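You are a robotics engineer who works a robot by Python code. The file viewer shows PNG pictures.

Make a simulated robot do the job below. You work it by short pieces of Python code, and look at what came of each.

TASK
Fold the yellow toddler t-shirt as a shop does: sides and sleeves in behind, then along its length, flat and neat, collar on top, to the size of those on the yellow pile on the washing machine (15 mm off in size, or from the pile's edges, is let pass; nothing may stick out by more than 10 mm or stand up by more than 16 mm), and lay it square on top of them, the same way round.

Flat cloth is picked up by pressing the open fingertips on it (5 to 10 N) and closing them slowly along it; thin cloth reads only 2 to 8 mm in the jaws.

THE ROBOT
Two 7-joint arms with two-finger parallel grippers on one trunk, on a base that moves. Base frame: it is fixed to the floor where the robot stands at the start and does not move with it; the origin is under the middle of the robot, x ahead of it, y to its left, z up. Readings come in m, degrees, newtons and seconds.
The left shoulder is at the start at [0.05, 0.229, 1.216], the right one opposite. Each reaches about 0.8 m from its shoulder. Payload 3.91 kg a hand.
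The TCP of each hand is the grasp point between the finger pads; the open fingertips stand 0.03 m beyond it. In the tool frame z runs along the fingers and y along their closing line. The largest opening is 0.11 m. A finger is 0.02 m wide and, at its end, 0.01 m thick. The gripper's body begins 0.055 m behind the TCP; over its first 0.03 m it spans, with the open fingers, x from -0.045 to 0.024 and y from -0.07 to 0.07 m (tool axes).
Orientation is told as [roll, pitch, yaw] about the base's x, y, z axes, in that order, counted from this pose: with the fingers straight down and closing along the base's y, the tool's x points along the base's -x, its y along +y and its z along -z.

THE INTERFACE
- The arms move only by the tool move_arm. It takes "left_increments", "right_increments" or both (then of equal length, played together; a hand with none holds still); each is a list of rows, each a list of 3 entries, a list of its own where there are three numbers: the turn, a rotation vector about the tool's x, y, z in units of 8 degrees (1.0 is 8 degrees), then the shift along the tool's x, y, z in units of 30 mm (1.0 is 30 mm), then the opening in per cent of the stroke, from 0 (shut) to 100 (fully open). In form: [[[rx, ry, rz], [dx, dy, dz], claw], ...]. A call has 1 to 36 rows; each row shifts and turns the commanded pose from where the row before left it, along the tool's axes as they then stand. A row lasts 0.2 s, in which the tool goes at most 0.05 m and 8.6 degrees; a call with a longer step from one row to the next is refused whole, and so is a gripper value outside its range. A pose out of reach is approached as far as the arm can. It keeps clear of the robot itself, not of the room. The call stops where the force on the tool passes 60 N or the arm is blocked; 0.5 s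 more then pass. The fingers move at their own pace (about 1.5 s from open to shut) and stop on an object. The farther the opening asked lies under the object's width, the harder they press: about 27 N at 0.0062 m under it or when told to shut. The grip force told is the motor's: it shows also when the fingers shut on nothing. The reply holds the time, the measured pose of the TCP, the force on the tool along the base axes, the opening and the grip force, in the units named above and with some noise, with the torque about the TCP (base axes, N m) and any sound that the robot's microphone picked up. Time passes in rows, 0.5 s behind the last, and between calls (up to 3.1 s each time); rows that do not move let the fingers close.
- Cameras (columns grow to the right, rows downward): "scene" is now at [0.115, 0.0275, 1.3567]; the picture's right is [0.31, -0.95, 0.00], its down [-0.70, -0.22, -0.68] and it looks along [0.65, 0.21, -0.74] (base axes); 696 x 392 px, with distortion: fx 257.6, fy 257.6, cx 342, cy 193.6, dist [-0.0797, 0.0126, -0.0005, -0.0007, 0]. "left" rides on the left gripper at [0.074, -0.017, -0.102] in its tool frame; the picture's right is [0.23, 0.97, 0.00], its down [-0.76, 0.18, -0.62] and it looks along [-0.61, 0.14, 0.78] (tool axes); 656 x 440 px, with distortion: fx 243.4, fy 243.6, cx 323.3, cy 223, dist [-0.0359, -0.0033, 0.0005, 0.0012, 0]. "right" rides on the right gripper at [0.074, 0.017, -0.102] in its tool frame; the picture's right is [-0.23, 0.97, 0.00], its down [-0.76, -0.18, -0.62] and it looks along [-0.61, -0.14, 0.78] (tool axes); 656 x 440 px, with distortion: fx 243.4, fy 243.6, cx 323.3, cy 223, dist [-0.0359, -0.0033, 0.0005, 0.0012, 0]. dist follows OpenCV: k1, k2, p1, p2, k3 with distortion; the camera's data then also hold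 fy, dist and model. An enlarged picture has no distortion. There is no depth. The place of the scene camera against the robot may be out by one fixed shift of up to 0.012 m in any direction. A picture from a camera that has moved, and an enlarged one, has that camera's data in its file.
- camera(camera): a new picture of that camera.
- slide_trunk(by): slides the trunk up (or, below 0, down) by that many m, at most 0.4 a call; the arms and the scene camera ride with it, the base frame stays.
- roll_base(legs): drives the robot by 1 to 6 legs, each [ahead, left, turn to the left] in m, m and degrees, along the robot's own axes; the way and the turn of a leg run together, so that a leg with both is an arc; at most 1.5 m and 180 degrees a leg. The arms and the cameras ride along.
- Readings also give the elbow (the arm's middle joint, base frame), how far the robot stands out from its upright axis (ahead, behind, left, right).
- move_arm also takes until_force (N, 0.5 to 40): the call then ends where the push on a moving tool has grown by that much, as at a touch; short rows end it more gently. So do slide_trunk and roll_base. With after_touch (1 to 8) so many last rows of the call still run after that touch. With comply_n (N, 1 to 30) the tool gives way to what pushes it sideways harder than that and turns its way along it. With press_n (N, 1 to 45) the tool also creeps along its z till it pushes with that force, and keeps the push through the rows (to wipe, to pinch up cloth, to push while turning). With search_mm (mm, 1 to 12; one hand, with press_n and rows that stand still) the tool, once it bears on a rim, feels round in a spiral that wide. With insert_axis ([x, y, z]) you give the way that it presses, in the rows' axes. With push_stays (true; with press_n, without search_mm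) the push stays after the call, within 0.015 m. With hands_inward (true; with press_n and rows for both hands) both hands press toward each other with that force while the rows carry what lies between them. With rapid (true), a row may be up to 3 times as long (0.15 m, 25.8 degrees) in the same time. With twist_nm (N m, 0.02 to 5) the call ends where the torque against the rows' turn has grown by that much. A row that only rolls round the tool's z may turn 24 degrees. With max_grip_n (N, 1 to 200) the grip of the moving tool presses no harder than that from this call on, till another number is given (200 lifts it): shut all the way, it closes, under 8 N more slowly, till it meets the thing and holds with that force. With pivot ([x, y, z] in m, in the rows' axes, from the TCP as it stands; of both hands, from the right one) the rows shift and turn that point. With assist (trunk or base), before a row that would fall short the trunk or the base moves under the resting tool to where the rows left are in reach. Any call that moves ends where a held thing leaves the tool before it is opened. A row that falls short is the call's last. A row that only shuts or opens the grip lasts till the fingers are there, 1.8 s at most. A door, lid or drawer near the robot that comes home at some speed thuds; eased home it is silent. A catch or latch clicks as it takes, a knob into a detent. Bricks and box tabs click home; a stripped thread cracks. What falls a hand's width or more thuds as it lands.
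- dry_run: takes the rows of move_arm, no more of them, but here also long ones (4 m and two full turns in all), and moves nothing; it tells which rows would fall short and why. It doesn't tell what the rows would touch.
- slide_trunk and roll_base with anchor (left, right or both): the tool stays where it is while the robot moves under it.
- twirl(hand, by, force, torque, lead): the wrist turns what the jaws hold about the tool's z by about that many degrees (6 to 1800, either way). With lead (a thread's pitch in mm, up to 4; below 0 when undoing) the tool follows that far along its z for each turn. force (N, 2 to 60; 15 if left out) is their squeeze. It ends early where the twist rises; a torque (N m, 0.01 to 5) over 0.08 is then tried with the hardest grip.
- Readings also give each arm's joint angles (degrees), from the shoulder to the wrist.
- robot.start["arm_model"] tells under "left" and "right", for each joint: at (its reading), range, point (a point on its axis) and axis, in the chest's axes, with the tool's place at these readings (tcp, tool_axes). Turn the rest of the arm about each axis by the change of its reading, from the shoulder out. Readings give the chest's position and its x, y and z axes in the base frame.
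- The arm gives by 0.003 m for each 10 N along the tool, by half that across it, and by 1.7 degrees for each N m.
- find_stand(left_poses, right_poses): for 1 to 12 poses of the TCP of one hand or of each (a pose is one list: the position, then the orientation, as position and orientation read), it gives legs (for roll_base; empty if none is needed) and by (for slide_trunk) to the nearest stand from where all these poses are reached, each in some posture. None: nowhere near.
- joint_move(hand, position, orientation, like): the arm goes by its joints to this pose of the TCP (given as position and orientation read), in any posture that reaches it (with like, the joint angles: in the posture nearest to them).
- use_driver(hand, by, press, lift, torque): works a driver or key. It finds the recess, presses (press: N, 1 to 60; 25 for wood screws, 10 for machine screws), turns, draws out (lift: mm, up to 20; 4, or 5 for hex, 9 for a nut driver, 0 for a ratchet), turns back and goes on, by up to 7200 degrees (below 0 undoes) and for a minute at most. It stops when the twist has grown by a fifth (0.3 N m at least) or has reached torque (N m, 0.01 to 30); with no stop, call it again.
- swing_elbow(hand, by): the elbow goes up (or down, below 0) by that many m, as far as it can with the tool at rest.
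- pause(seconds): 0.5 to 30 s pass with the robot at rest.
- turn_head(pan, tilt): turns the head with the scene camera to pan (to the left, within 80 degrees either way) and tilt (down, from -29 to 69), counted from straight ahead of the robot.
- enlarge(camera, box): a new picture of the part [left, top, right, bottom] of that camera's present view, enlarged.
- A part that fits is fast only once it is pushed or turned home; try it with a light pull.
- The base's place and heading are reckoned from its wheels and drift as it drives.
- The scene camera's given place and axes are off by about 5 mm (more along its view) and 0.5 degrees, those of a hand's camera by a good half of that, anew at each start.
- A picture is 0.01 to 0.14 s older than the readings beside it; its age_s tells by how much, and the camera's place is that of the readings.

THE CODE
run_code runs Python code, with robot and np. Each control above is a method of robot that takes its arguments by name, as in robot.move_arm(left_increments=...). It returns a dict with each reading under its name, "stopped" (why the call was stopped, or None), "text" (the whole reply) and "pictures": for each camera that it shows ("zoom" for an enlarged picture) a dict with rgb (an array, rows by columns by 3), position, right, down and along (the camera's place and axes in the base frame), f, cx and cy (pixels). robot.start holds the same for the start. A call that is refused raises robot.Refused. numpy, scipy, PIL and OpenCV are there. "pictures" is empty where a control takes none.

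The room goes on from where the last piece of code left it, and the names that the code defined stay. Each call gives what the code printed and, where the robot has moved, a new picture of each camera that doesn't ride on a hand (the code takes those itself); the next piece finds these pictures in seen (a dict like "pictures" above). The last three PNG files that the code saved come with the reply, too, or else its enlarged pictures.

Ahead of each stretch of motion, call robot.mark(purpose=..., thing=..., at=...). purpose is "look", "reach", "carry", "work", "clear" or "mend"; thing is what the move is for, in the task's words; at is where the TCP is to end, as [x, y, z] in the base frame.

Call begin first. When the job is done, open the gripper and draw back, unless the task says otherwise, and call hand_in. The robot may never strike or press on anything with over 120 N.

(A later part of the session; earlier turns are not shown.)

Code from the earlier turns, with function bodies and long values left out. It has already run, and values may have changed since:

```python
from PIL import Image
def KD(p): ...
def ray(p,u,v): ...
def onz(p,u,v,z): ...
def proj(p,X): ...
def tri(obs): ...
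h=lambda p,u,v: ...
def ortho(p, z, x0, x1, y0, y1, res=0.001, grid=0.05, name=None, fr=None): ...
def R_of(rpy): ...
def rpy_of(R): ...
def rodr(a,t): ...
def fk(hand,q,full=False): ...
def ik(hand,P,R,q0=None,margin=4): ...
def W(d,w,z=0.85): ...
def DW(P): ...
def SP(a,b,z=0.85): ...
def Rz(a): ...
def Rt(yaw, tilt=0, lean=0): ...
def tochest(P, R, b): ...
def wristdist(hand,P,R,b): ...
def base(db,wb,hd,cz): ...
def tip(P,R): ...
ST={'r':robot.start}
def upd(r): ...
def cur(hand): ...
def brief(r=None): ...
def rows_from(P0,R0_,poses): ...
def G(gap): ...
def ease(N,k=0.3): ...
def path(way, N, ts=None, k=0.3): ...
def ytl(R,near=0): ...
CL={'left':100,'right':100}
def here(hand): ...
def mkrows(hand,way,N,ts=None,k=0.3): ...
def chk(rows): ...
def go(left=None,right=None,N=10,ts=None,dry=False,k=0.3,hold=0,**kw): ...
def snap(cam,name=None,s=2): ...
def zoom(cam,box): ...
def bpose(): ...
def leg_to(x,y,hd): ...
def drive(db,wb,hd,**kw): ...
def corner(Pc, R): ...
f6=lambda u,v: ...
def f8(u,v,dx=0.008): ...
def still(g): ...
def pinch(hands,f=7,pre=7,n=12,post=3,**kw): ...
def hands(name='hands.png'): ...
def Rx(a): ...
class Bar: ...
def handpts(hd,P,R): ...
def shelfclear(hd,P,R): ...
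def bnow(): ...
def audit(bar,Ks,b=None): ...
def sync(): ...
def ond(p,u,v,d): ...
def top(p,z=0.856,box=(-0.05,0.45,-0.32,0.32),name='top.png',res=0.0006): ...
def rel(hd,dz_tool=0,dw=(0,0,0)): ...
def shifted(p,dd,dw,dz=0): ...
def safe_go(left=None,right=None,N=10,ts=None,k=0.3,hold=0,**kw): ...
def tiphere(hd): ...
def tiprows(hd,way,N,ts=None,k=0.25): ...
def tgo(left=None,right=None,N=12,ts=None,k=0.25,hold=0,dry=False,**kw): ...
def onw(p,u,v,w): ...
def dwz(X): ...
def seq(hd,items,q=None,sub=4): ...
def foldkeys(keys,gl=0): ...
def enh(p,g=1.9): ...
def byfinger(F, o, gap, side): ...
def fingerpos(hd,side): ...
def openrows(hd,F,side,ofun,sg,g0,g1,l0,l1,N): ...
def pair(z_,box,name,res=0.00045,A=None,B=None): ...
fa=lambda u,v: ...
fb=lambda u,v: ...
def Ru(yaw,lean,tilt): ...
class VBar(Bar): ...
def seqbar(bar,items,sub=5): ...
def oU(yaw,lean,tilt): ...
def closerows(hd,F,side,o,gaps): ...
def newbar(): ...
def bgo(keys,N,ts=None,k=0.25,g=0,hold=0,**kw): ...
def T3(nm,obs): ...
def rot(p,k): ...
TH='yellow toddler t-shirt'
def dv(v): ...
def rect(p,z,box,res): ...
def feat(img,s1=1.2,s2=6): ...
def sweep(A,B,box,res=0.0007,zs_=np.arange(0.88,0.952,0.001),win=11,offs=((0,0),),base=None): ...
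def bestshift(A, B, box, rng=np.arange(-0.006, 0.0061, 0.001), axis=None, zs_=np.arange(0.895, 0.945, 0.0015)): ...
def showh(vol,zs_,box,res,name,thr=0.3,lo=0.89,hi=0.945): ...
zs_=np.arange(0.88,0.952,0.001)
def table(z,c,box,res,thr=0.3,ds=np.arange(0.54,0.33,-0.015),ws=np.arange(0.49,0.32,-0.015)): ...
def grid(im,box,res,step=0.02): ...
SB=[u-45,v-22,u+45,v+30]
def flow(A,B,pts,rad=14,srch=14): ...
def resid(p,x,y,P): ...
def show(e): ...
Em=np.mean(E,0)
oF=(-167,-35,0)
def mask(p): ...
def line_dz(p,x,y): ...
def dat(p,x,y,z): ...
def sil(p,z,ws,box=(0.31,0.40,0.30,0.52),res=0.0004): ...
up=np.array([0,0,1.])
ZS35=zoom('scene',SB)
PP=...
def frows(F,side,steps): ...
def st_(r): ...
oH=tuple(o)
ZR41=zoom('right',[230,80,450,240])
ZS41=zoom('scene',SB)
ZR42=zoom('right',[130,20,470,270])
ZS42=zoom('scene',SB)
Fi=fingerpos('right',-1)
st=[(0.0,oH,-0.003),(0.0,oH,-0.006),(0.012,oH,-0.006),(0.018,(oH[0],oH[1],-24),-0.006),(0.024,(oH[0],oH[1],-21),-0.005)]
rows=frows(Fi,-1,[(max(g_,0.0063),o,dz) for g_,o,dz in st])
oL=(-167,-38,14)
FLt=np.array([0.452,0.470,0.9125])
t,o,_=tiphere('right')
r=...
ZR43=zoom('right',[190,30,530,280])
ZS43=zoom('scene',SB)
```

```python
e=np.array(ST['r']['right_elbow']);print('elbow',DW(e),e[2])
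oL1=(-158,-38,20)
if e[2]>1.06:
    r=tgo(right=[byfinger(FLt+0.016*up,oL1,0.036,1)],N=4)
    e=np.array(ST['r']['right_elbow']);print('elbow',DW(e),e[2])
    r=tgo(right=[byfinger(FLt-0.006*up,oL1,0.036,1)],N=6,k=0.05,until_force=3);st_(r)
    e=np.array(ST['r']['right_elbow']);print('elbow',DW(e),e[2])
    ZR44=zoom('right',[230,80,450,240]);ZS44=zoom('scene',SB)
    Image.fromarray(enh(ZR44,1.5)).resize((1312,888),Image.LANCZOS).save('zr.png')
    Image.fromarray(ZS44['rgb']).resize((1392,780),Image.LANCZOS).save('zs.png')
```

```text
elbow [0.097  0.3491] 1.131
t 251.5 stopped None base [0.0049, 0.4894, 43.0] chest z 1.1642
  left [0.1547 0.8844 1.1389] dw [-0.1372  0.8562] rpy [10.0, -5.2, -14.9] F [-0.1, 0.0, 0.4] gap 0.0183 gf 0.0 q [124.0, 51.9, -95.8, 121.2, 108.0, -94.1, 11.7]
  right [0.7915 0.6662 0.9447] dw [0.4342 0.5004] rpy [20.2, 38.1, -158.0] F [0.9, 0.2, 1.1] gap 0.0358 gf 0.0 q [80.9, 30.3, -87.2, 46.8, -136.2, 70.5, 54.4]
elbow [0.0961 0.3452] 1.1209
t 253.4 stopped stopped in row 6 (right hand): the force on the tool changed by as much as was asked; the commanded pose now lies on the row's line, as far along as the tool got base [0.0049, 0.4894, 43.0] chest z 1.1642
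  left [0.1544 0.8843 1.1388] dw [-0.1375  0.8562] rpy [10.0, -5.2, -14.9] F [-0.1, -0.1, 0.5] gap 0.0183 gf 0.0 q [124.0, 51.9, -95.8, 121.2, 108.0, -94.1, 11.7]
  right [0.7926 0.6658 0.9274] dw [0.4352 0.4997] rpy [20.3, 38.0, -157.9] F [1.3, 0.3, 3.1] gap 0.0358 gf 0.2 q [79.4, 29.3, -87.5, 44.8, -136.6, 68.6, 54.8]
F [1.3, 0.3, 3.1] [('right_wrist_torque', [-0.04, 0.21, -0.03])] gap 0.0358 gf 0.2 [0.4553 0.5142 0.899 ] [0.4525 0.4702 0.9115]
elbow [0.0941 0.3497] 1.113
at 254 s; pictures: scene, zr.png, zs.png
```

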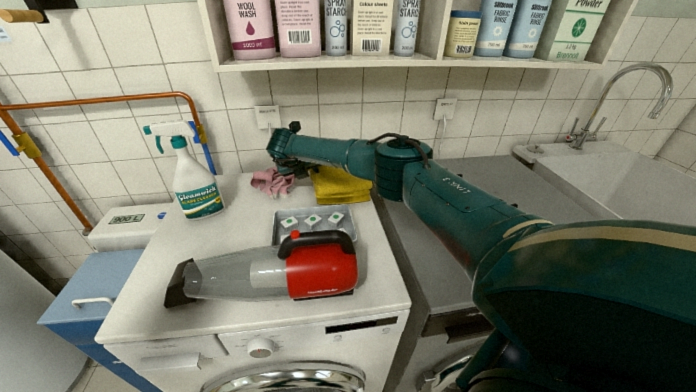

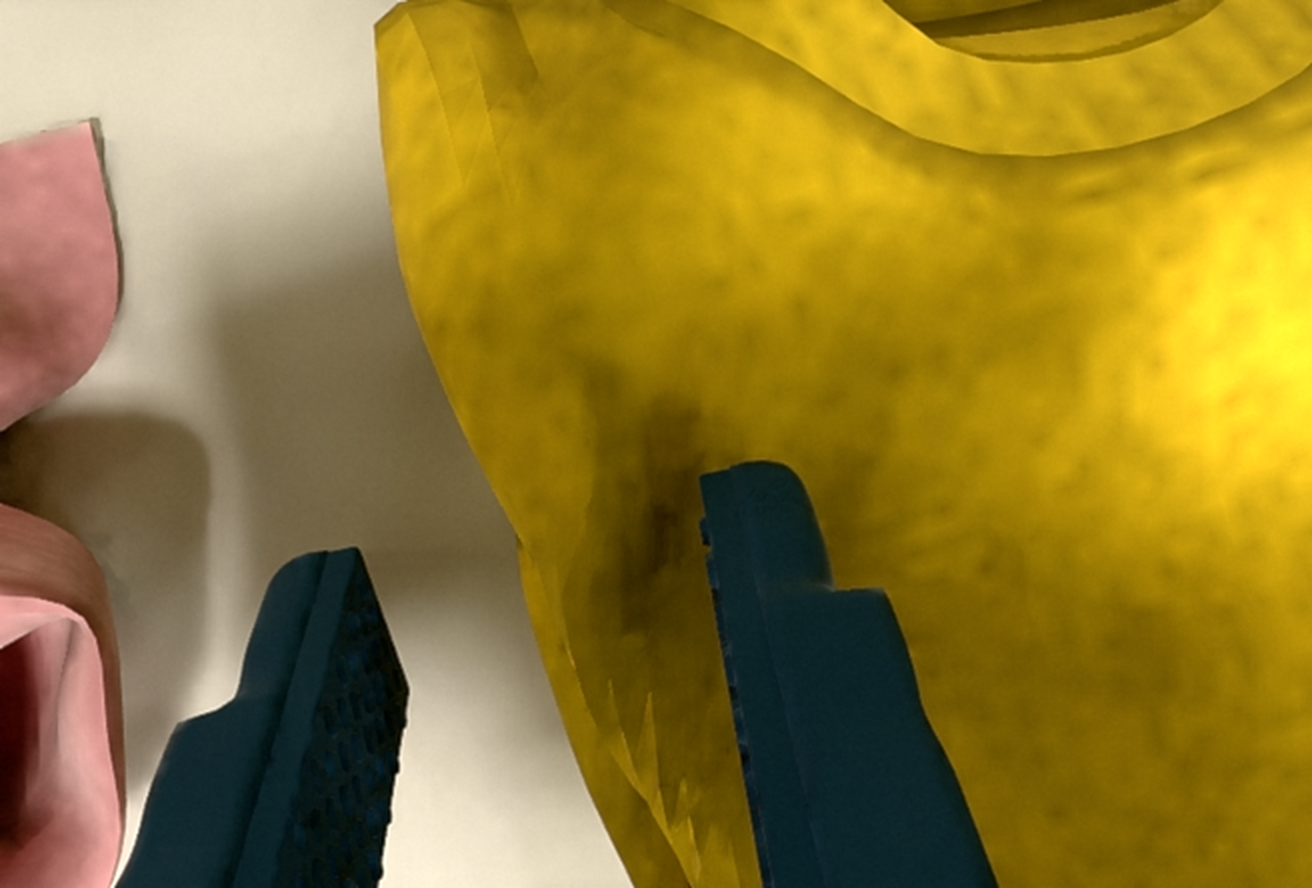

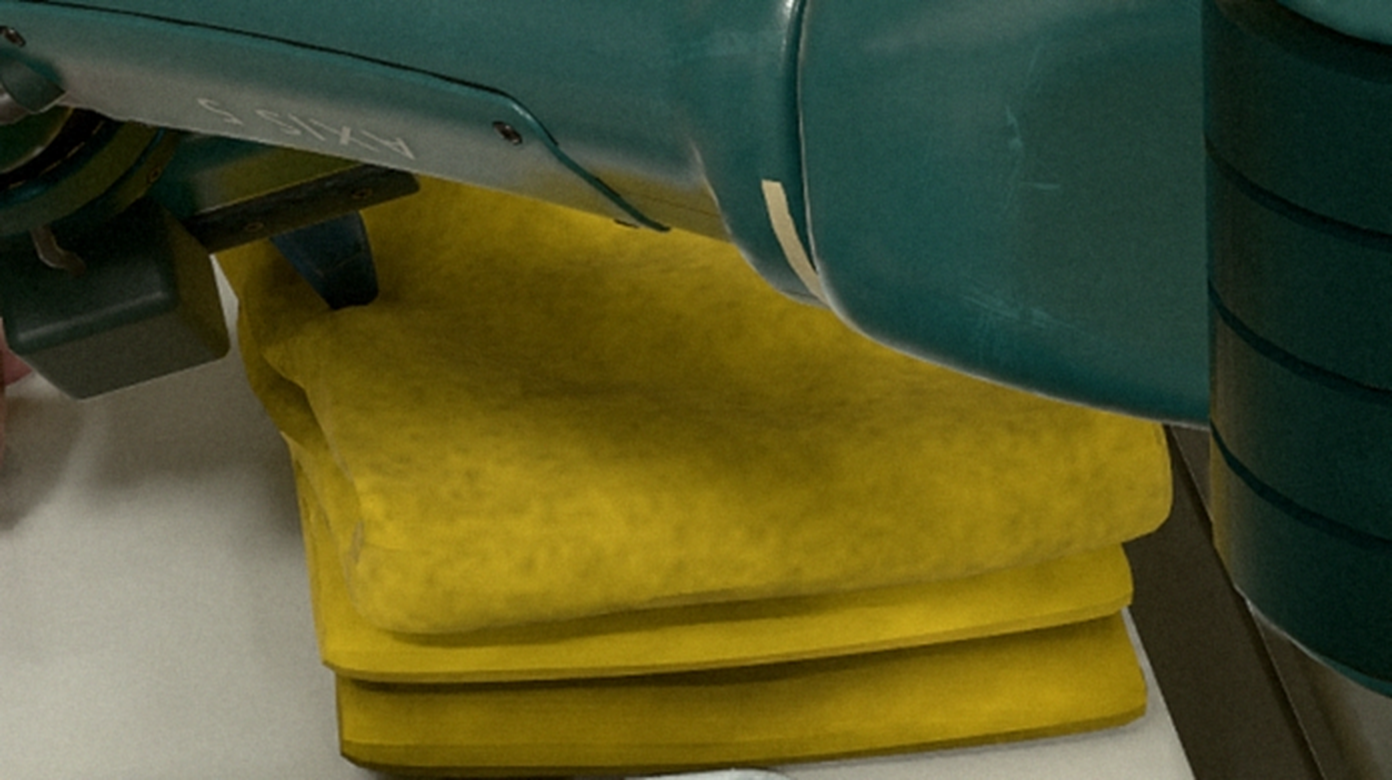

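```python
robot.mark(purpose='work',thing=TH,at=list(W(0.437,0.49,0.935)))
Fi=fingerpos('right',1)
st=[(g_,(-158+(ln-20)*0.6,-38,ln),0.0003) for g_,ln in ((0.032,21),(0.028,22),(0.024,23.5),(0.020,25),(0.016,27),(0.012,28),(0.008,28))]
r=upd(robot.move_arm(right_increments=frows(Fi,1,st)+[still(0)],max_grip_n=8));CL['right']=0;sync();st_(r)
ZR45=zoom('right',[230,80,450,240]);ZS45=zoom('scene',SB)
PQ={k:PP[k] for k in('p2L','p2R','p1L','p1R')}
flow(ZS44,ZS45,PQ)
Image.fromarray(enh(ZR45,1.5)).resize((1312,888),Image.LANCZOS).save('zr.png')
```

```text
F [0.9, -0.9, 5.2] [('right_wrist_torque', [-0.04, 0.13, -0.04])] gap 0.0052 gf 14.7 [0.4535 0.485  0.9072] [0.4525 0.4709 0.9129]
p2L (np.int64(-2), np.int64(0)) 0.98 [0.3 0.1]
p2R (np.int64(-2), np.int64(0)) 0.99 [0.2 0. ]
p1L (np.int64(0), np.int64(2)) 0.98 [-0.4 -0.2]
p1R (np.int64(-2), np.int64(0)) 0.98 [0.2 0. ]
at 256 s; pictures: scene, zr.png
```

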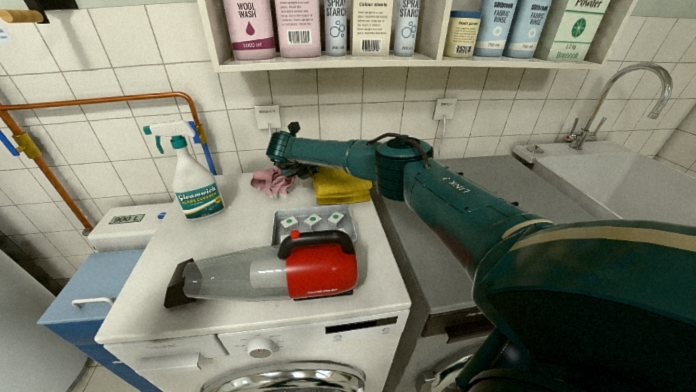

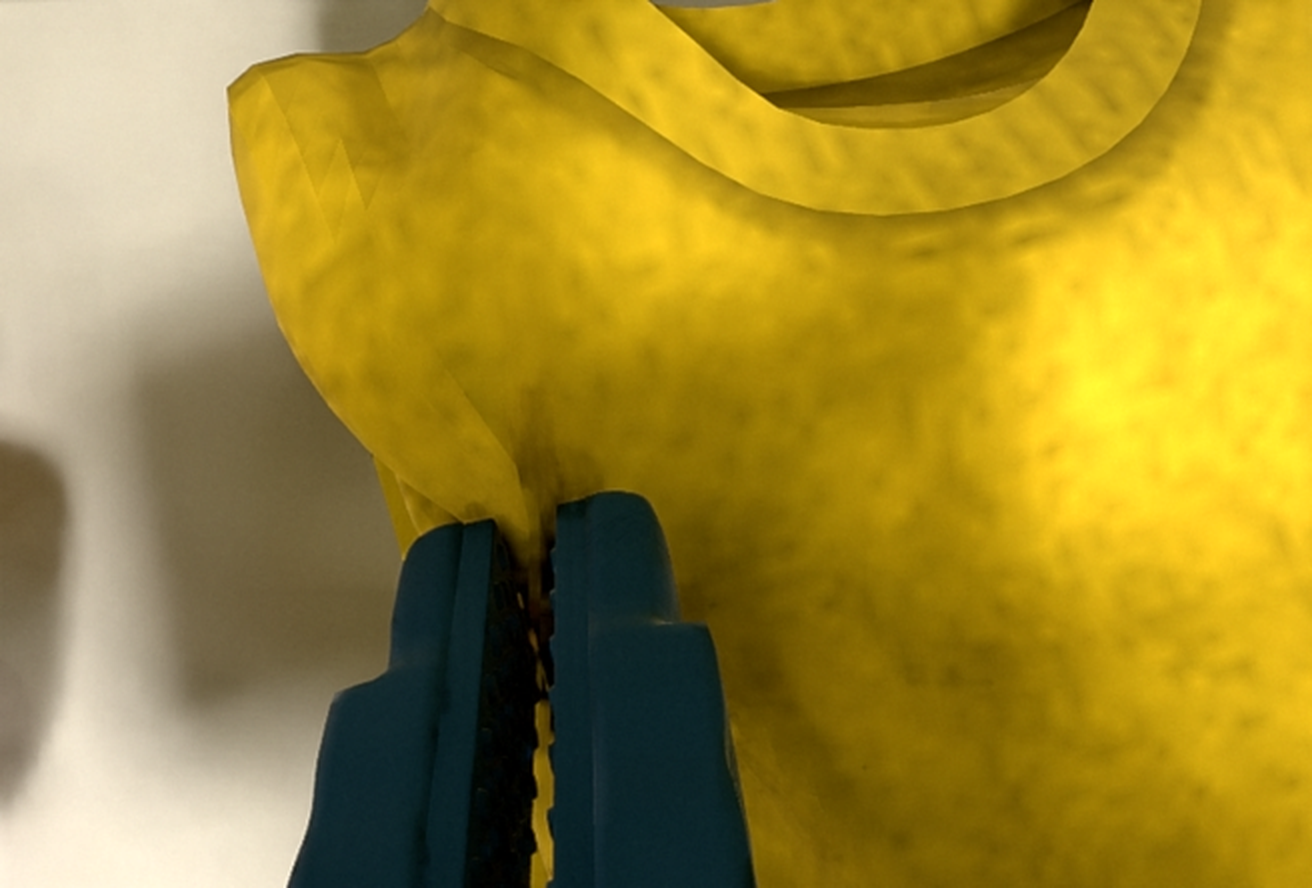

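```python
robot.mark(purpose='carry',thing=TH,at=list(W(0.447,0.492,0.937)))
t,o,_=tiphere('right');oH=tuple(o)
r=tgo(right=[(t+np.array([0.002,0.001,0.0075]),oH,0),(t+np.array([0.011,0.0,0.008]),oH,0)],N=7,hold=1);st_(r)
ZR46=zoom('right',[190,30,530,280]);ZS46=zoom('scene',SB)
flow(ZS44,ZS46,PQ)
Image.fromarray(enh(ZR46,1.4)).resize((1312,888),Image.LANCZOS).save('zr.png')
Image.fromarray(ZS46['rgb']).resize((1392,780),Image.LANCZOS).save('zs.png')
```

```text
t 258.1 stopped None base [0.0049, 0.4894, 43.0] chest z 1.1642
  left [0.1547 0.8843 1.1389] dw [-0.1372  0.8561] rpy [10.0, -5.2, -14.9] F [0.0, -0.1, 0.3] gap 0.0183 gf 0.0 q [124.0, 51.8, -95.8, 121.2, 108.0, -94.1, 11.7]
  right [0.8047 0.6566 0.9364] dw [0.4449 0.488 ] rpy [27.7, 37.7, -153.3] F [0.5, -0.1, 1.0] gap 0.005 gf 7.9 q [80.4, 27.1, -89.4, 40.0, -138.3, 69.5, 51.1]
F [0.5, -0.1, 1.0] [('right_wrist_torque', [0.01, 0.17, -0.04])] gap 0.005 gf 7.9 [0.4645 0.4853 0.9126] [0.4635 0.4714 0.9181]
p2L (np.int64(0), np.int64(0)) 0.98 [-0.1 -0.1]
p2R (np.int64(0), np.int64(0)) 0.93 [-0.1 -0.1]
p1L (np.int64(0), np.int64(0)) 0.99 [-0.1 -0.1]
p1R (np.int64(0), np.int64(0)) 0.99 [-0.1 -0.1]
at 258 s; pictures: scene, zr.png, zs.png
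```

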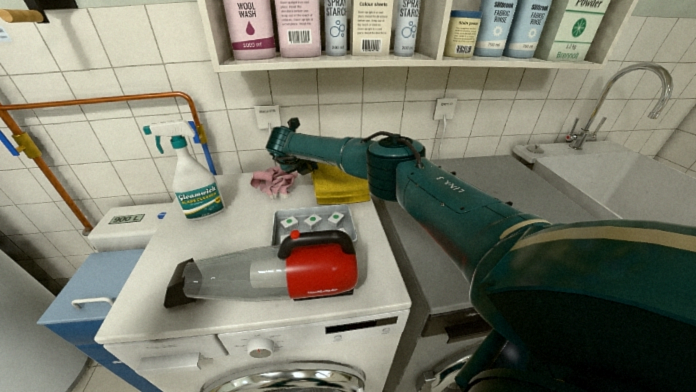

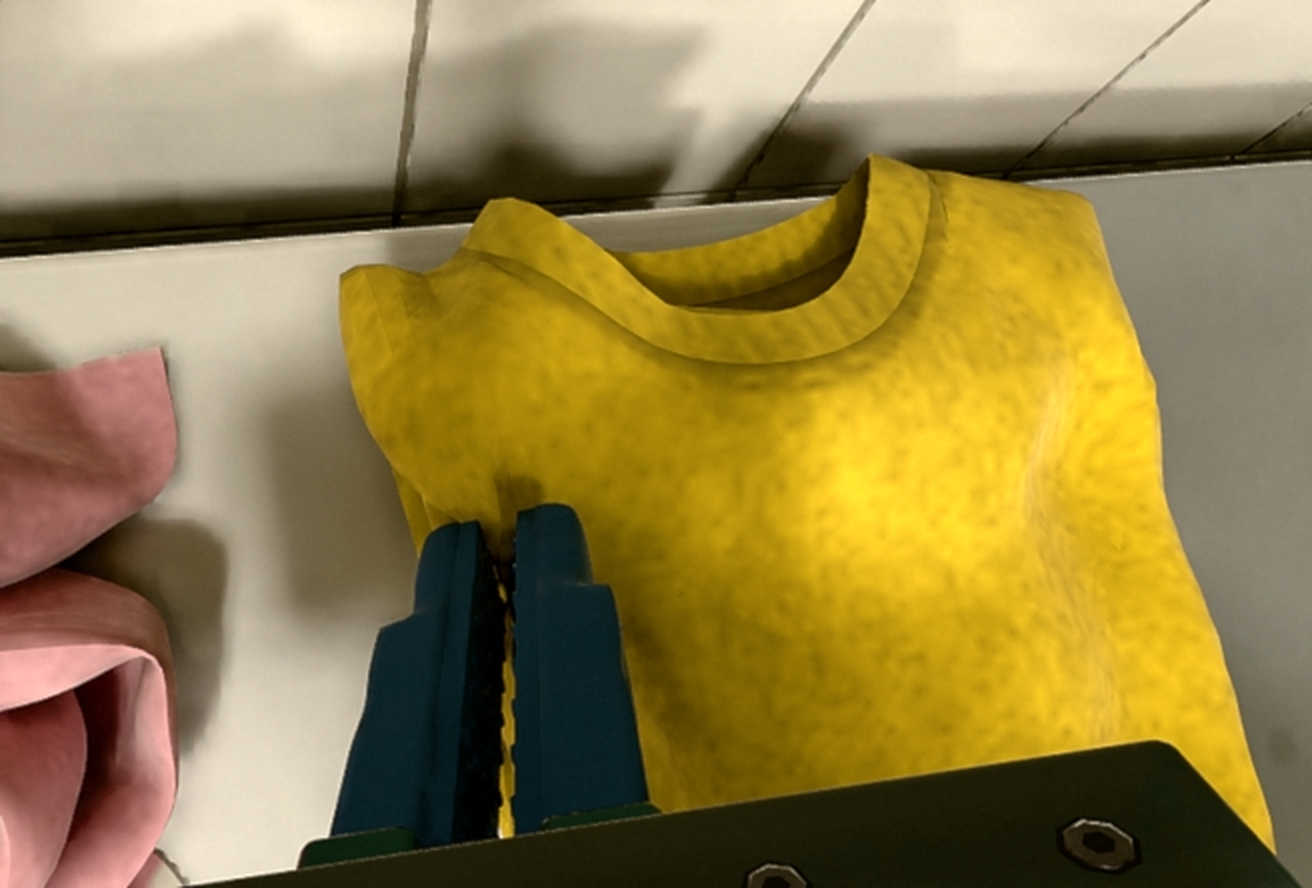

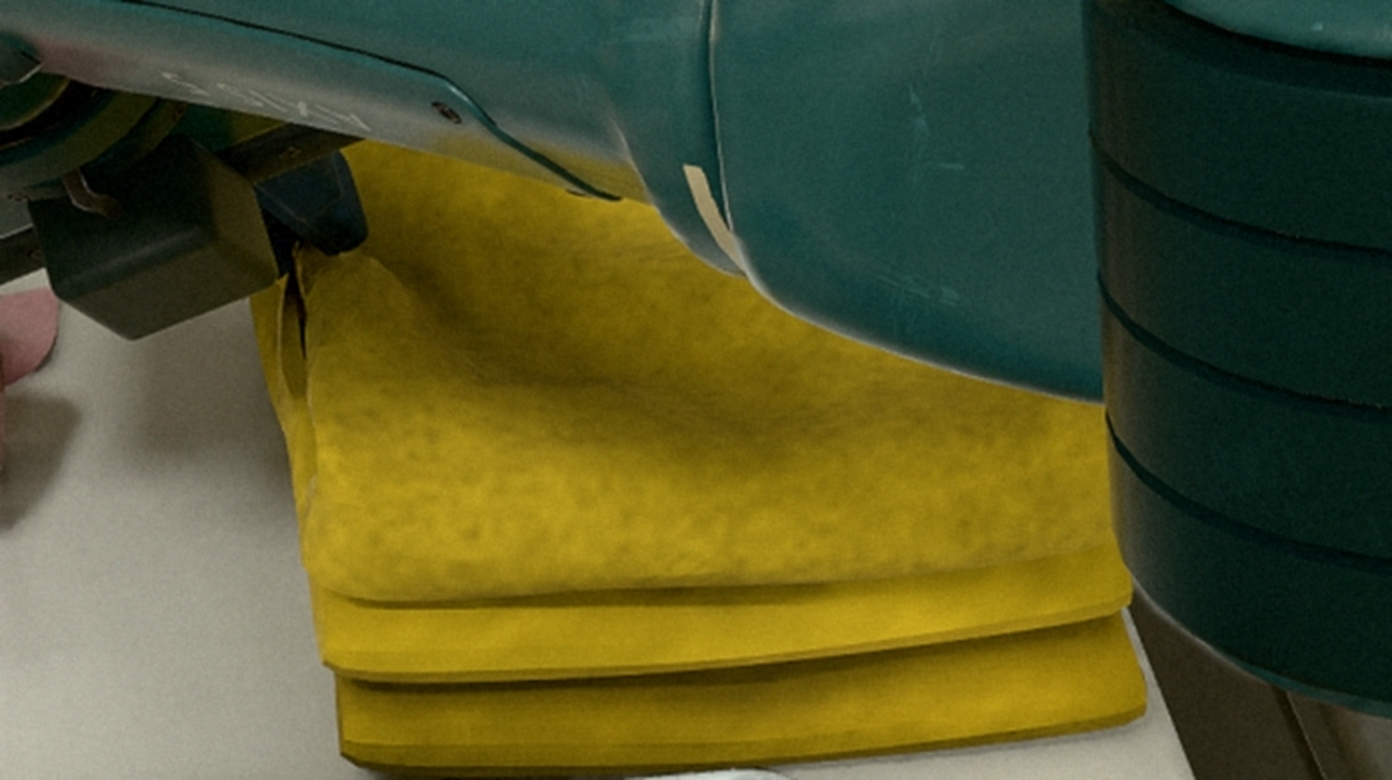

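```python
robot.mark(purpose='clear',thing=TH,at=list(W(0.39,0.412,0.995)))
Fi=fingerpos('right',1)
st=[(0.005,oH,-0.002),(0.005,oH,-0.004),(0.011,oH,-0.004),(0.017,(oH[0]-2,oH[1],24),-0.004),(0.023,(oH[0]-4,oH[1],21),-0.003)]
rows=frows(Fi,1,st);rows[0][2]=0;rows[1][2]=0
r=upd(robot.move_arm(right_increments=rows+[still(G(0.023))],max_grip_n=200));CL['right']=G(0.023);sync();st_(r)
t,o,_=tiphere('right')
r=tgo(right=[(t+np.array([-0.006,0.006,0.03]),(-159,-38,18),G(0.028)),((0.445,0.412,0.972),(-167,-40,0),G(0.10))],N=11)
ZR47=zoom('right',[150,40,510,290])
r=tgo(right=[((0.375,0.412,0.975),(-167,-40,0),G(0.107))],N=5)
ZR48=zoom('right',[150,0,510,270]);ZS48=zoom('scene',SB)
bx=(0.31,0.57,0.30,0.52)
Image.fromarray(np.hstack([grid(enh({'rgb':rect(p,0.912,bx,0.00035)},1.3),bx,0.00035) for p in (ZR47,ZR48)])).save('rect.png')
Image.fromarray(ZS48['rgb']).resize((1392,780),Image.LANCZOS).save('zs.png')
bx=(0.32,0.56,0.31,0.515)
Bq=bestshift(ZR48,ZR47,(0.40,0.54,0.32,0.5),rng=np.arange(-0.002,0.0021,0.0005))
v1=sweep(ZR48,Bq,bx,win=8);i1,z1,c1=showh(v1,zs_,bx,0.0007,'',thr=0.4);table(z1,c1,bx,0.0007,thr=0.4,ds=np.arange(0.54,0.39,-0.015))
Sc=dict(ZS48,position=ZS48['position']+Em)
v2=sweep(ZR48,bestshift(ZR48,Sc,(0.35,0.44,0.32,0.5),rng=np.arange(-0.004,0.0021,0.001)),bx,win=10);i2,z2_,c2=showh(v2,zs_,bx,0.0007,'');table(z2_,c2,bx,0.0007)
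Image.fromarray(np.hstack([i1,i2])).resize((i1.shape[1]*4,i1.shape[0]*2)).save('hm.png')
```

```text
F [1.0, -0.1, 1.2] [('right_wrist_torque', [0.01, 0.2, -0.03])] gap 0.0225 gf 0.3 [0.4659 0.5029 0.9065] [0.464  0.4718 0.9157]
t 262.1 stopped None base [0.0049, 0.4894, 43.0] chest z 1.1642
  left [0.1546 0.8844 1.1389] dw [-0.1373  0.8562] rpy [10.0, -5.2, -14.9] F [0.0, -0.1, 0.5] gap 0.0183 gf 0.0 q [124.0, 51.9, -95.8, 121.2, 108.0, -94.1, 11.7]
  right [0.8026 0.5779 0.9946] dw [0.4251 0.4118] rpy [-0.3, 40.0, -167.2] F [0.6, -0.4, 1.3] gap 0.0997 gf 0.0 q [80.3, 55.0, -78.7, 70.4, -126.5, 63.8, 51.6]
t 263.5 stopped None base [0.0049, 0.4894, 43.0] chest z 1.1642
  left [0.1546 0.8843 1.1389] dw [-0.1373  0.8561] rpy [10.0, -5.2, -14.9] F [0.1, -0.1, 0.6] gap 0.0183 gf 0.1 q [124.0, 51.8, -95.8, 121.2, 108.0, -94.1, 11.7]
  right [0.7356 0.5618 0.9982] dw [0.3562 0.4112] rpy [-0.1, 40.0, -167.1] F [1.3, -0.1, 1.3] gap 0.1057 gf 0.1 q [78.6, 64.0, -78.3, 91.8, -129.8, 70.8, 62.8]
[0.497 0.538 0.565 0.572 0.558 0.528 0.486 0.44  0.397] -0.0005
       490  475  460  445  430  415  400  385  370  355  340  325
0.540    .    .    .    .    .    .    .    .    .    .    .    .
0.525    .    .  921    .  908  908  908    .  921  919  915  902
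0.510  922  924  929  924  917  918    .  926  924  927  927  917
0.495  928  930  931  930  928    .  929  928  928  929  932  881
0.480  931  931  932    .  933  933  932  932  932  929  928  891
0.465  923  923  927  931  931  931  930  931  930  923  934    .
0.450    .  921  922  926  924  924  927  929  926  920    .    .
0.435    .  930  923  941  922  923  925  928  927  921    .    .
0.420    .  932  922  919  920  923  926  929  928    .  881    .
0.405  909  931  925  919  919  920  922  927  926  923    .    .
0.390    .    .  888  897  914  920  921  884  922  922    .    .
[0.454 0.542 0.618 0.641 0.595 0.506 0.416] -0.001
       490  475  460  445  430  415  400  385  370  355  340  325
0.540    .    .    .    .    .  883    .    .    .    .  897    .
0.525    .    .    .    .    .  906    .    .    .    .    .    .
0.510    .    .    .  913  916  898  885    .    .    .    .    .
0.495  883    .    .    .    .  899  893  893  882    .  921    .
0.480  881  881    .  931  930  930    .    .    .  917  928    .
0.465  923    .  901  930  927  928  893    .    .  921    .  881
0.450    .  921  903  922  922  922    .    .    .  921  922  881
0.435    .  921  920  919  921  923  924    .    .  922  922  888
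0.420    .  925  922  917  920  922  924  929  929  923  927  894
0.405    .  928  923  918  918  918  923  927  927  923  928    .
0.390    .  928  925  922  920  919  920  924  923  923  884    .
0.375    .  928  926  925  924  923  922  923  923  924    .    .
0.360    .  927  925  925  925  924  924  924  924  925  887    .
0.345    .    .    .    .    .  921  922  923  888  889    .    .
0.330    .    .    .  920  920    .    .    .    .    .    .    .
at 263 s; pictures: scene, rect.png, zs.png, hm.png
```

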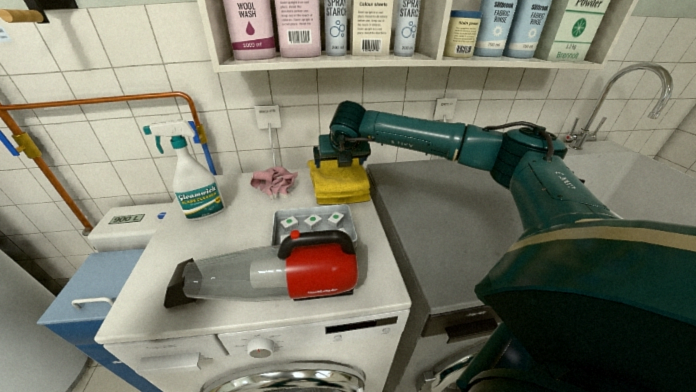

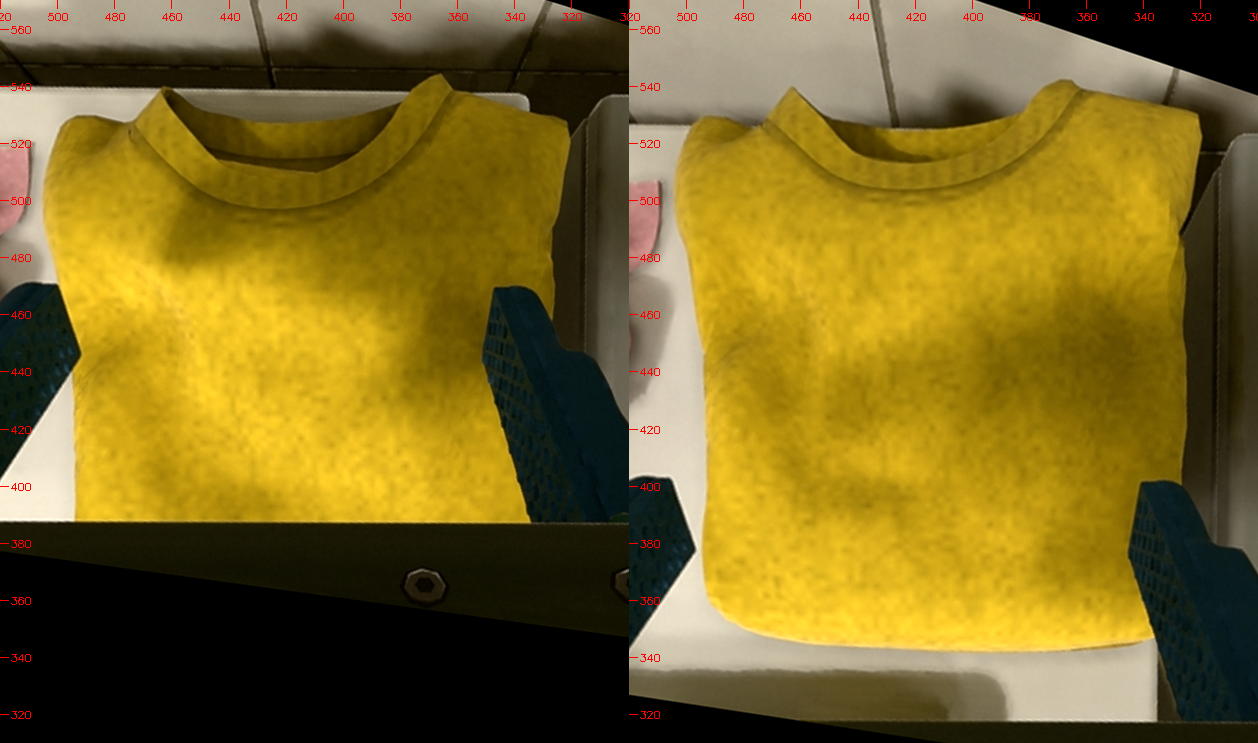

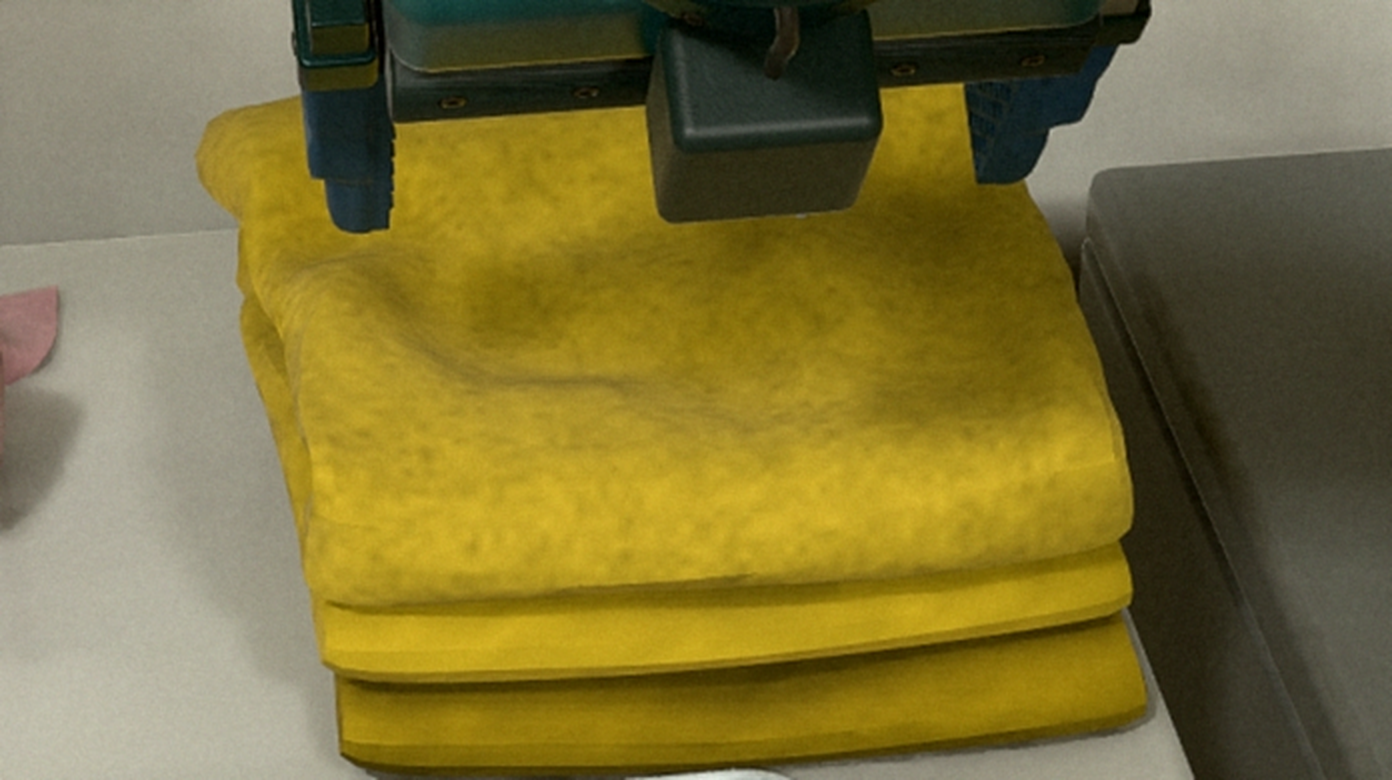

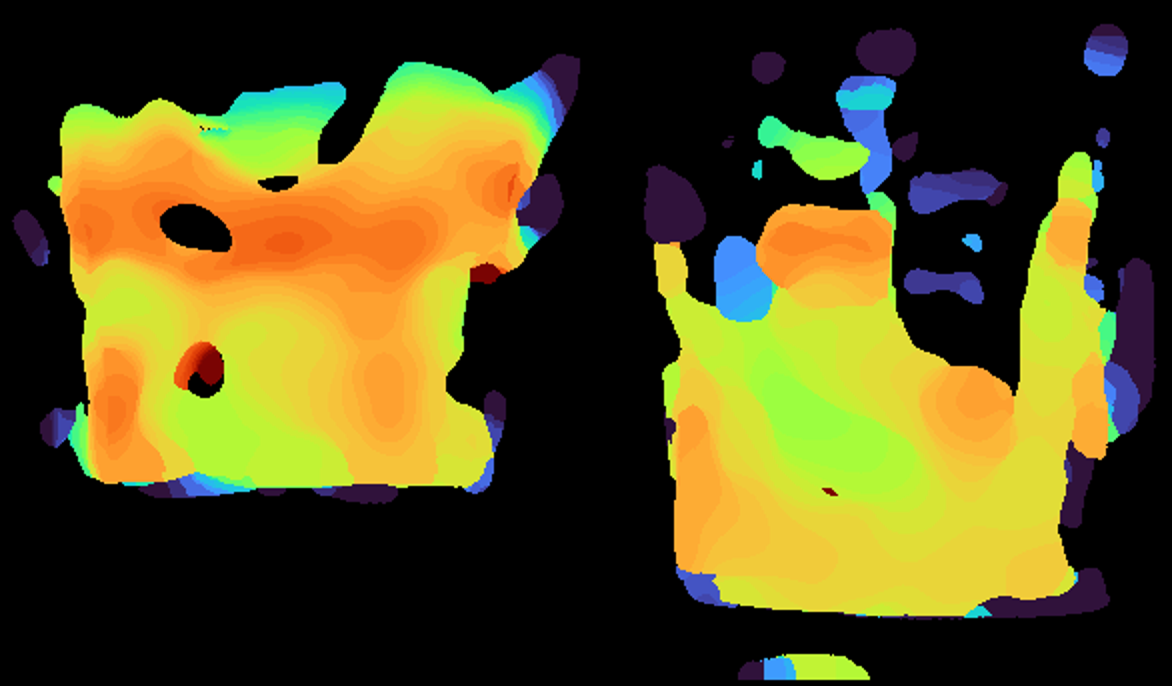

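```python
robot.mark(purpose='work',thing=TH,at=list(W(0.47,0.412,0.937)))
def pat(d,w,gap,via=None,N=5,f=6):
    way=([via] if via else [])+[((d,w,0.945),oF,G(gap))]
    r=tgo(right=way,N=N)
    r=tgo(right=[((d,w,0.902),oF,G(gap))],N=8,k=0.05,until_force=f);print(tiphere('right')[0]);return r
def liftvia(gap):
    t,o,_=tiphere('right');return (t+np.array([0,0,0.032]),oF,G(gap))
pat(0.426,0.428,0.084,N=6)
pat(0.491,0.412,0.107,via=liftvia(0.084),N=9)
pat(0.488,0.414,0.040,via=liftvia(0.107),N=10)
robot.mark(purpose='clear',thing=TH,at=list(W(0.36,0.412,1.0)))
r=tgo(right=[liftvia(0.04),((0.445,0.412,0.972),(-167,-40,0),G(0.10))],N=9)
ZR49=zoom('right',[150,40,510,290])
r=tgo(right=[((0.375,0.412,0.975),(-167,-40,0),G(0.107))],N=5)
ZR50=zoom('right',[150,0,510,270]);ZS50=zoom('scene',SB)
bx=(0.31,0.57,0.30,0.52)
Image.fromarray(np.hstack([grid(enh({'rgb':rect(p,0.912,bx,0.00035)},1.3),bx,0.00035) for p in (ZR49,ZR50)])).save('rect.png')
Image.fromarray(ZS50['rgb']).resize((1392,780),Image.LANCZOS).save('zs.png')
bx=(0.32,0.56,0.31,0.515)
Bq=bestshift(ZR50,ZR49,(0.40,0.54,0.32,0.5),rng=np.arange(-0.002,0.0021,0.0005))
v1=sweep(ZR50,Bq,bx,win=8);i1,z1,c1=showh(v1,zs_,bx,0.0007,'',thr=0.4);table(z1,c1,bx,0.0007,thr=0.4,ds=np.arange(0.54,0.39,-0.015))
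Sc=dict(ZS50,position=ZS50['position']+Em)
v2=sweep(ZR50,bestshift(ZR50,Sc,(0.35,0.44,0.32,0.5),rng=np.arange(-0.004,0.0021,0.001)),bx,win=10);i2,z2_,c2=showh(v2,zs_,bx,0.0007,'');table(z2_,c2,bx,0.0007)
Image.fromarray(np.hstack([i1,i2])).resize((i1.shape[1]*4,i1.shape[0]*2)).save('hm.png')
flow(ZS48,ZS50,PQ)
```

```text
t 265.2 stopped None base [0.0049, 0.4894, 43.0] chest z 1.1642
  left [0.1547 0.8844 1.1389] dw [-0.1372  0.8562] rpy [10.0, -5.2, -14.9] F [0.1, 0.0, 0.4] gap 0.0183 gf 0.1 q [124.0, 51.9, -95.8, 121.2, 108.0, -94.1, 11.7]
  right [0.7829 0.5907 0.9689] dw [0.4088 0.4287] rpy [0.1, 34.9, -167.0] F [0.5, -0.4, 1.2] gap 0.0832 gf 0.1 q [78.3, 52.7, -77.9, 70.0, -124.4, 67.0, 52.0]
t 267.5 stopped stopped in row 8 (right hand): the force on the tool changed by as much as was asked; the commanded pose now lies on the row's line, as far along as the tool got base [0.0048, 0.4894, 43.0] chest z 1.1642
  left [0.1543 0.8843 1.1389] dw [-0.1376  0.8562] rpy [10.0, -5.2, -14.9] F [-0.1, -0.1, 0.2] gap 0.0183 gf 0.1 q [124.0, 51.9, -95.8, 121.2, 108.0, -94.1, 11.7]
  right [0.7833 0.591  0.938 ] dw [0.4093 0.4289] rpy [0.2, 35.3, -167.0] F [0.7, -0.4, 3.6] gap 0.0832 gf 0.7 q [76.5, 52.2, -81.1, 68.9, -125.3, 62.5, 54.4]
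[0.4266 0.4288 0.9135]
t 270.3 stopped None base [0.0049, 0.4894, 43.0] chest z 1.1642
  left [0.1547 0.8844 1.1389] dw [-0.1372  0.8562] rpy [10.0, -5.2, -14.9] F [-0.1, 0.0, 0.2] gap 0.0183 gf 0.0 q [124.0, 51.8, -95.8, 121.2, 108.0, -94.1, 11.7]
  right [0.85   0.5889 0.9675] dw [0.4738 0.4119] rpy [-0.2, 34.5, -166.7] F [0.5, -0.3, 1.5] gap 0.1067 gf 0.1 q [81.1, 41.8, -77.5, 41.4, -117.4, 59.5, 33.6]
t 272.6 stopped stopped in row 8 (right hand): the force on the tool changed by as much as was asked; the commanded pose now lies on the row's line, as far along as the tool got base [0.0048, 0.4894, 43.0] chest z 1.1642
  left [0.1544 0.8842 1.1387] dw [-0.1375  0.8561] rpy [10.0, -5.2, -14.9] F [0.0, -0.2, 0.2] gap 0.0183 gf 0.2 q [124.0, 51.9, -95.8, 121.2, 108.0, -94.1, 11.7]
  right [0.8505 0.5887 0.9372] dw [0.4742 0.4116] rpy [0.0, 35.3, -167.2] F [0.9, -0.5, 4.0] gap 0.1065 gf 0.1 q [78.1, 40.9, -78.0, 40.1, -118.5, 55.6, 35.4]
[0.4916 0.4115 0.9127]
t 275.1 stopped None base [0.0049, 0.4894, 43.0] chest z 1.1643
  left [0.1548 0.8842 1.1388] dw [-0.1372  0.856 ] rpy [10.0, -5.2, -14.9] F [0.0, -0.2, 0.3] gap 0.0183 gf 0.1 q [124.0, 51.9, -95.8, 121.2, 108.0, -94.1, 11.7]
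  right [0.8464 0.5902 0.9676] dw [0.4706 0.414 ] rpy [-0.1, 34.7, -167.2] F [0.9, -0.7, 1.0] gap 0.0441 gf 0.1 q [80.9, 42.4, -77.7, 43.4, -118.4, 60.0, 35.7]
t 277.3 stopped stopped in row 8 (right hand): the force on the tool changed by as much as was asked; the commanded pose now lies on the row's line, as far along as the tool got base [0.0048, 0.4894, 43.0] chest z 1.1642
  left [0.1543 0.8843 1.1388] dw [-0.1376  0.8562] rpy [10.0, -5.2, -14.9] F [0.0, -0.1, 0.5] gap 0.0183 gf 0.0 q [124.0, 51.9, -95.8, 121.2, 108.0, -94.1, 11.7]
  right [0.846  0.5907 0.9366] dw [0.4703 0.4145] rpy [0.5, 35.5, -166.4] F [0.7, -0.3, 4.3] gap 0.0402 gf 0.0 q [77.8, 41.8, -78.2, 42.6, -119.5, 55.9, 36.8]
[0.4877 0.4144 0.9122]
t 279.5 stopped None base [0.0049, 0.4894, 43.0] chest z 1.1643
  left [0.1548 0.8842 1.1388] dw [-0.1372  0.856 ] rpy [10.0, -5.2, -14.9] F [0.3, 0.0, 0.6] gap 0.0183 gf 0.1 q [124.0, 51.9, -95.8, 121.2, 108.0, -94.1, 11.7]
  right [0.803  0.5773 0.9938] dw [0.4254 0.4111] rpy [-0.2, 39.7, -167.3] F [1.0, -0.2, 1.0] gap 0.1001 gf 0.0 q [80.3, 54.8, -78.6, 70.0, -126.2, 64.0, 51.4]
t 280.9 stopped None base [0.0049, 0.4894, 43.0] chest z 1.1642
  left [0.1548 0.8842 1.1388] dw [-0.1372  0.856 ] rpy [10.0, -5.2, -14.9] F [0.4, 0.0, 0.5] gap 0.0183 gf 0.0 q [124.0, 51.9, -95.8, 121.2, 108.0, -94.1, 11.7]
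  right [0.736  0.5625 0.9983] dw [0.3568 0.4118] rpy [-0.1, 39.8, -167.3] F [0.8, -0.2, 1.1] gap 0.1046 gf 0.0 q [78.6, 63.8, -78.2, 91.4, -129.6, 71.0, 62.7]
[0.557 0.603 0.634 0.644 0.63  0.597 0.552 0.5   0.45 ] -0.0005
       490  475  460  445  430  415  400  385  370  355  340  325
0.540    .    .    .    .    .    .    .    .  908    .    .    .
0.525    .  912  918  911  911  911  907    .  920  919    .  906
0.510  922  922  924  923  917  915  915  922  922  925  925  906
0.495  925  926  926  924  923  924  925  925  925  925  927    .
0.480  926  929  929  926  926  927  927  928  928  927  928  885
0.465    .  929  929  930  928  925  926  928  929  927  933    .
0.450    .  927  927  926  923  922  924  926  926  923    .    .
0.435  901  928  925  938  922  923  923  925  927  922    .    .
0.420  911  925  922  918  920  922  923  926  926  922  880    .
0.405    .  926  922  918  918  919  920  925  926  923    .    .
0.390    .    .  887  900  918  919  920  880  922  922    .    .
[0.44  0.538 0.625 0.655 0.612 0.521 0.425] -0.001
       490  475  460  445  430  415  400  385  370  355  340  325
0.540    .    .    .    .    .  891    .    .    .    .  898    .
0.525  884    .    .  896  905  908    .    .    .    .  888    .
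0.510    .    .    .    .  916  909  885    .    .    .  901    .
0.495  925    .    .  922  922  899  896  893    .    .  905    .
0.480  926    .    .  891  924  926    .    .    .    .  905  897
0.465  881    .  928  928  924  924    .  891    .  927  907  902
0.450    .  925  920  921  921  921    .  899    .  922  923  883
0.435  917  925  918  918  921  922  922  914  926  922  925  887
0.420    .  923  922  916  919  921  922  927  926  923  926  894
0.405    .  923  920  918  918  918  919  926  925  923  935    .
0.390    .  925  921  921  920  919  919  923  922  923    .    .
0.375    .  927  925  925  924  923  921  923  923  924    .    .
0.360    .  927  924  924  924  924  923  924  924  925  887    .
0.345    .    .    .    .    .  904  923  923  887  889    .    .
0.330    .    .    .  907  919    .    .    .    .    .    .    .
p2L (np.int64(0), np.int64(0)) 0.99 [0. 0.]
p2R (np.int64(0), np.int64(0)) 1.0 [0. 0.]
p1L (np.int64(0), np.int64(0)) 0.99 [0. 0.]
p1R (np.int64(0), np.int64(0)) 0.99 [0. 0.]
at 281 s; pictures: scene, rect.png, zs.png, hm.png
```

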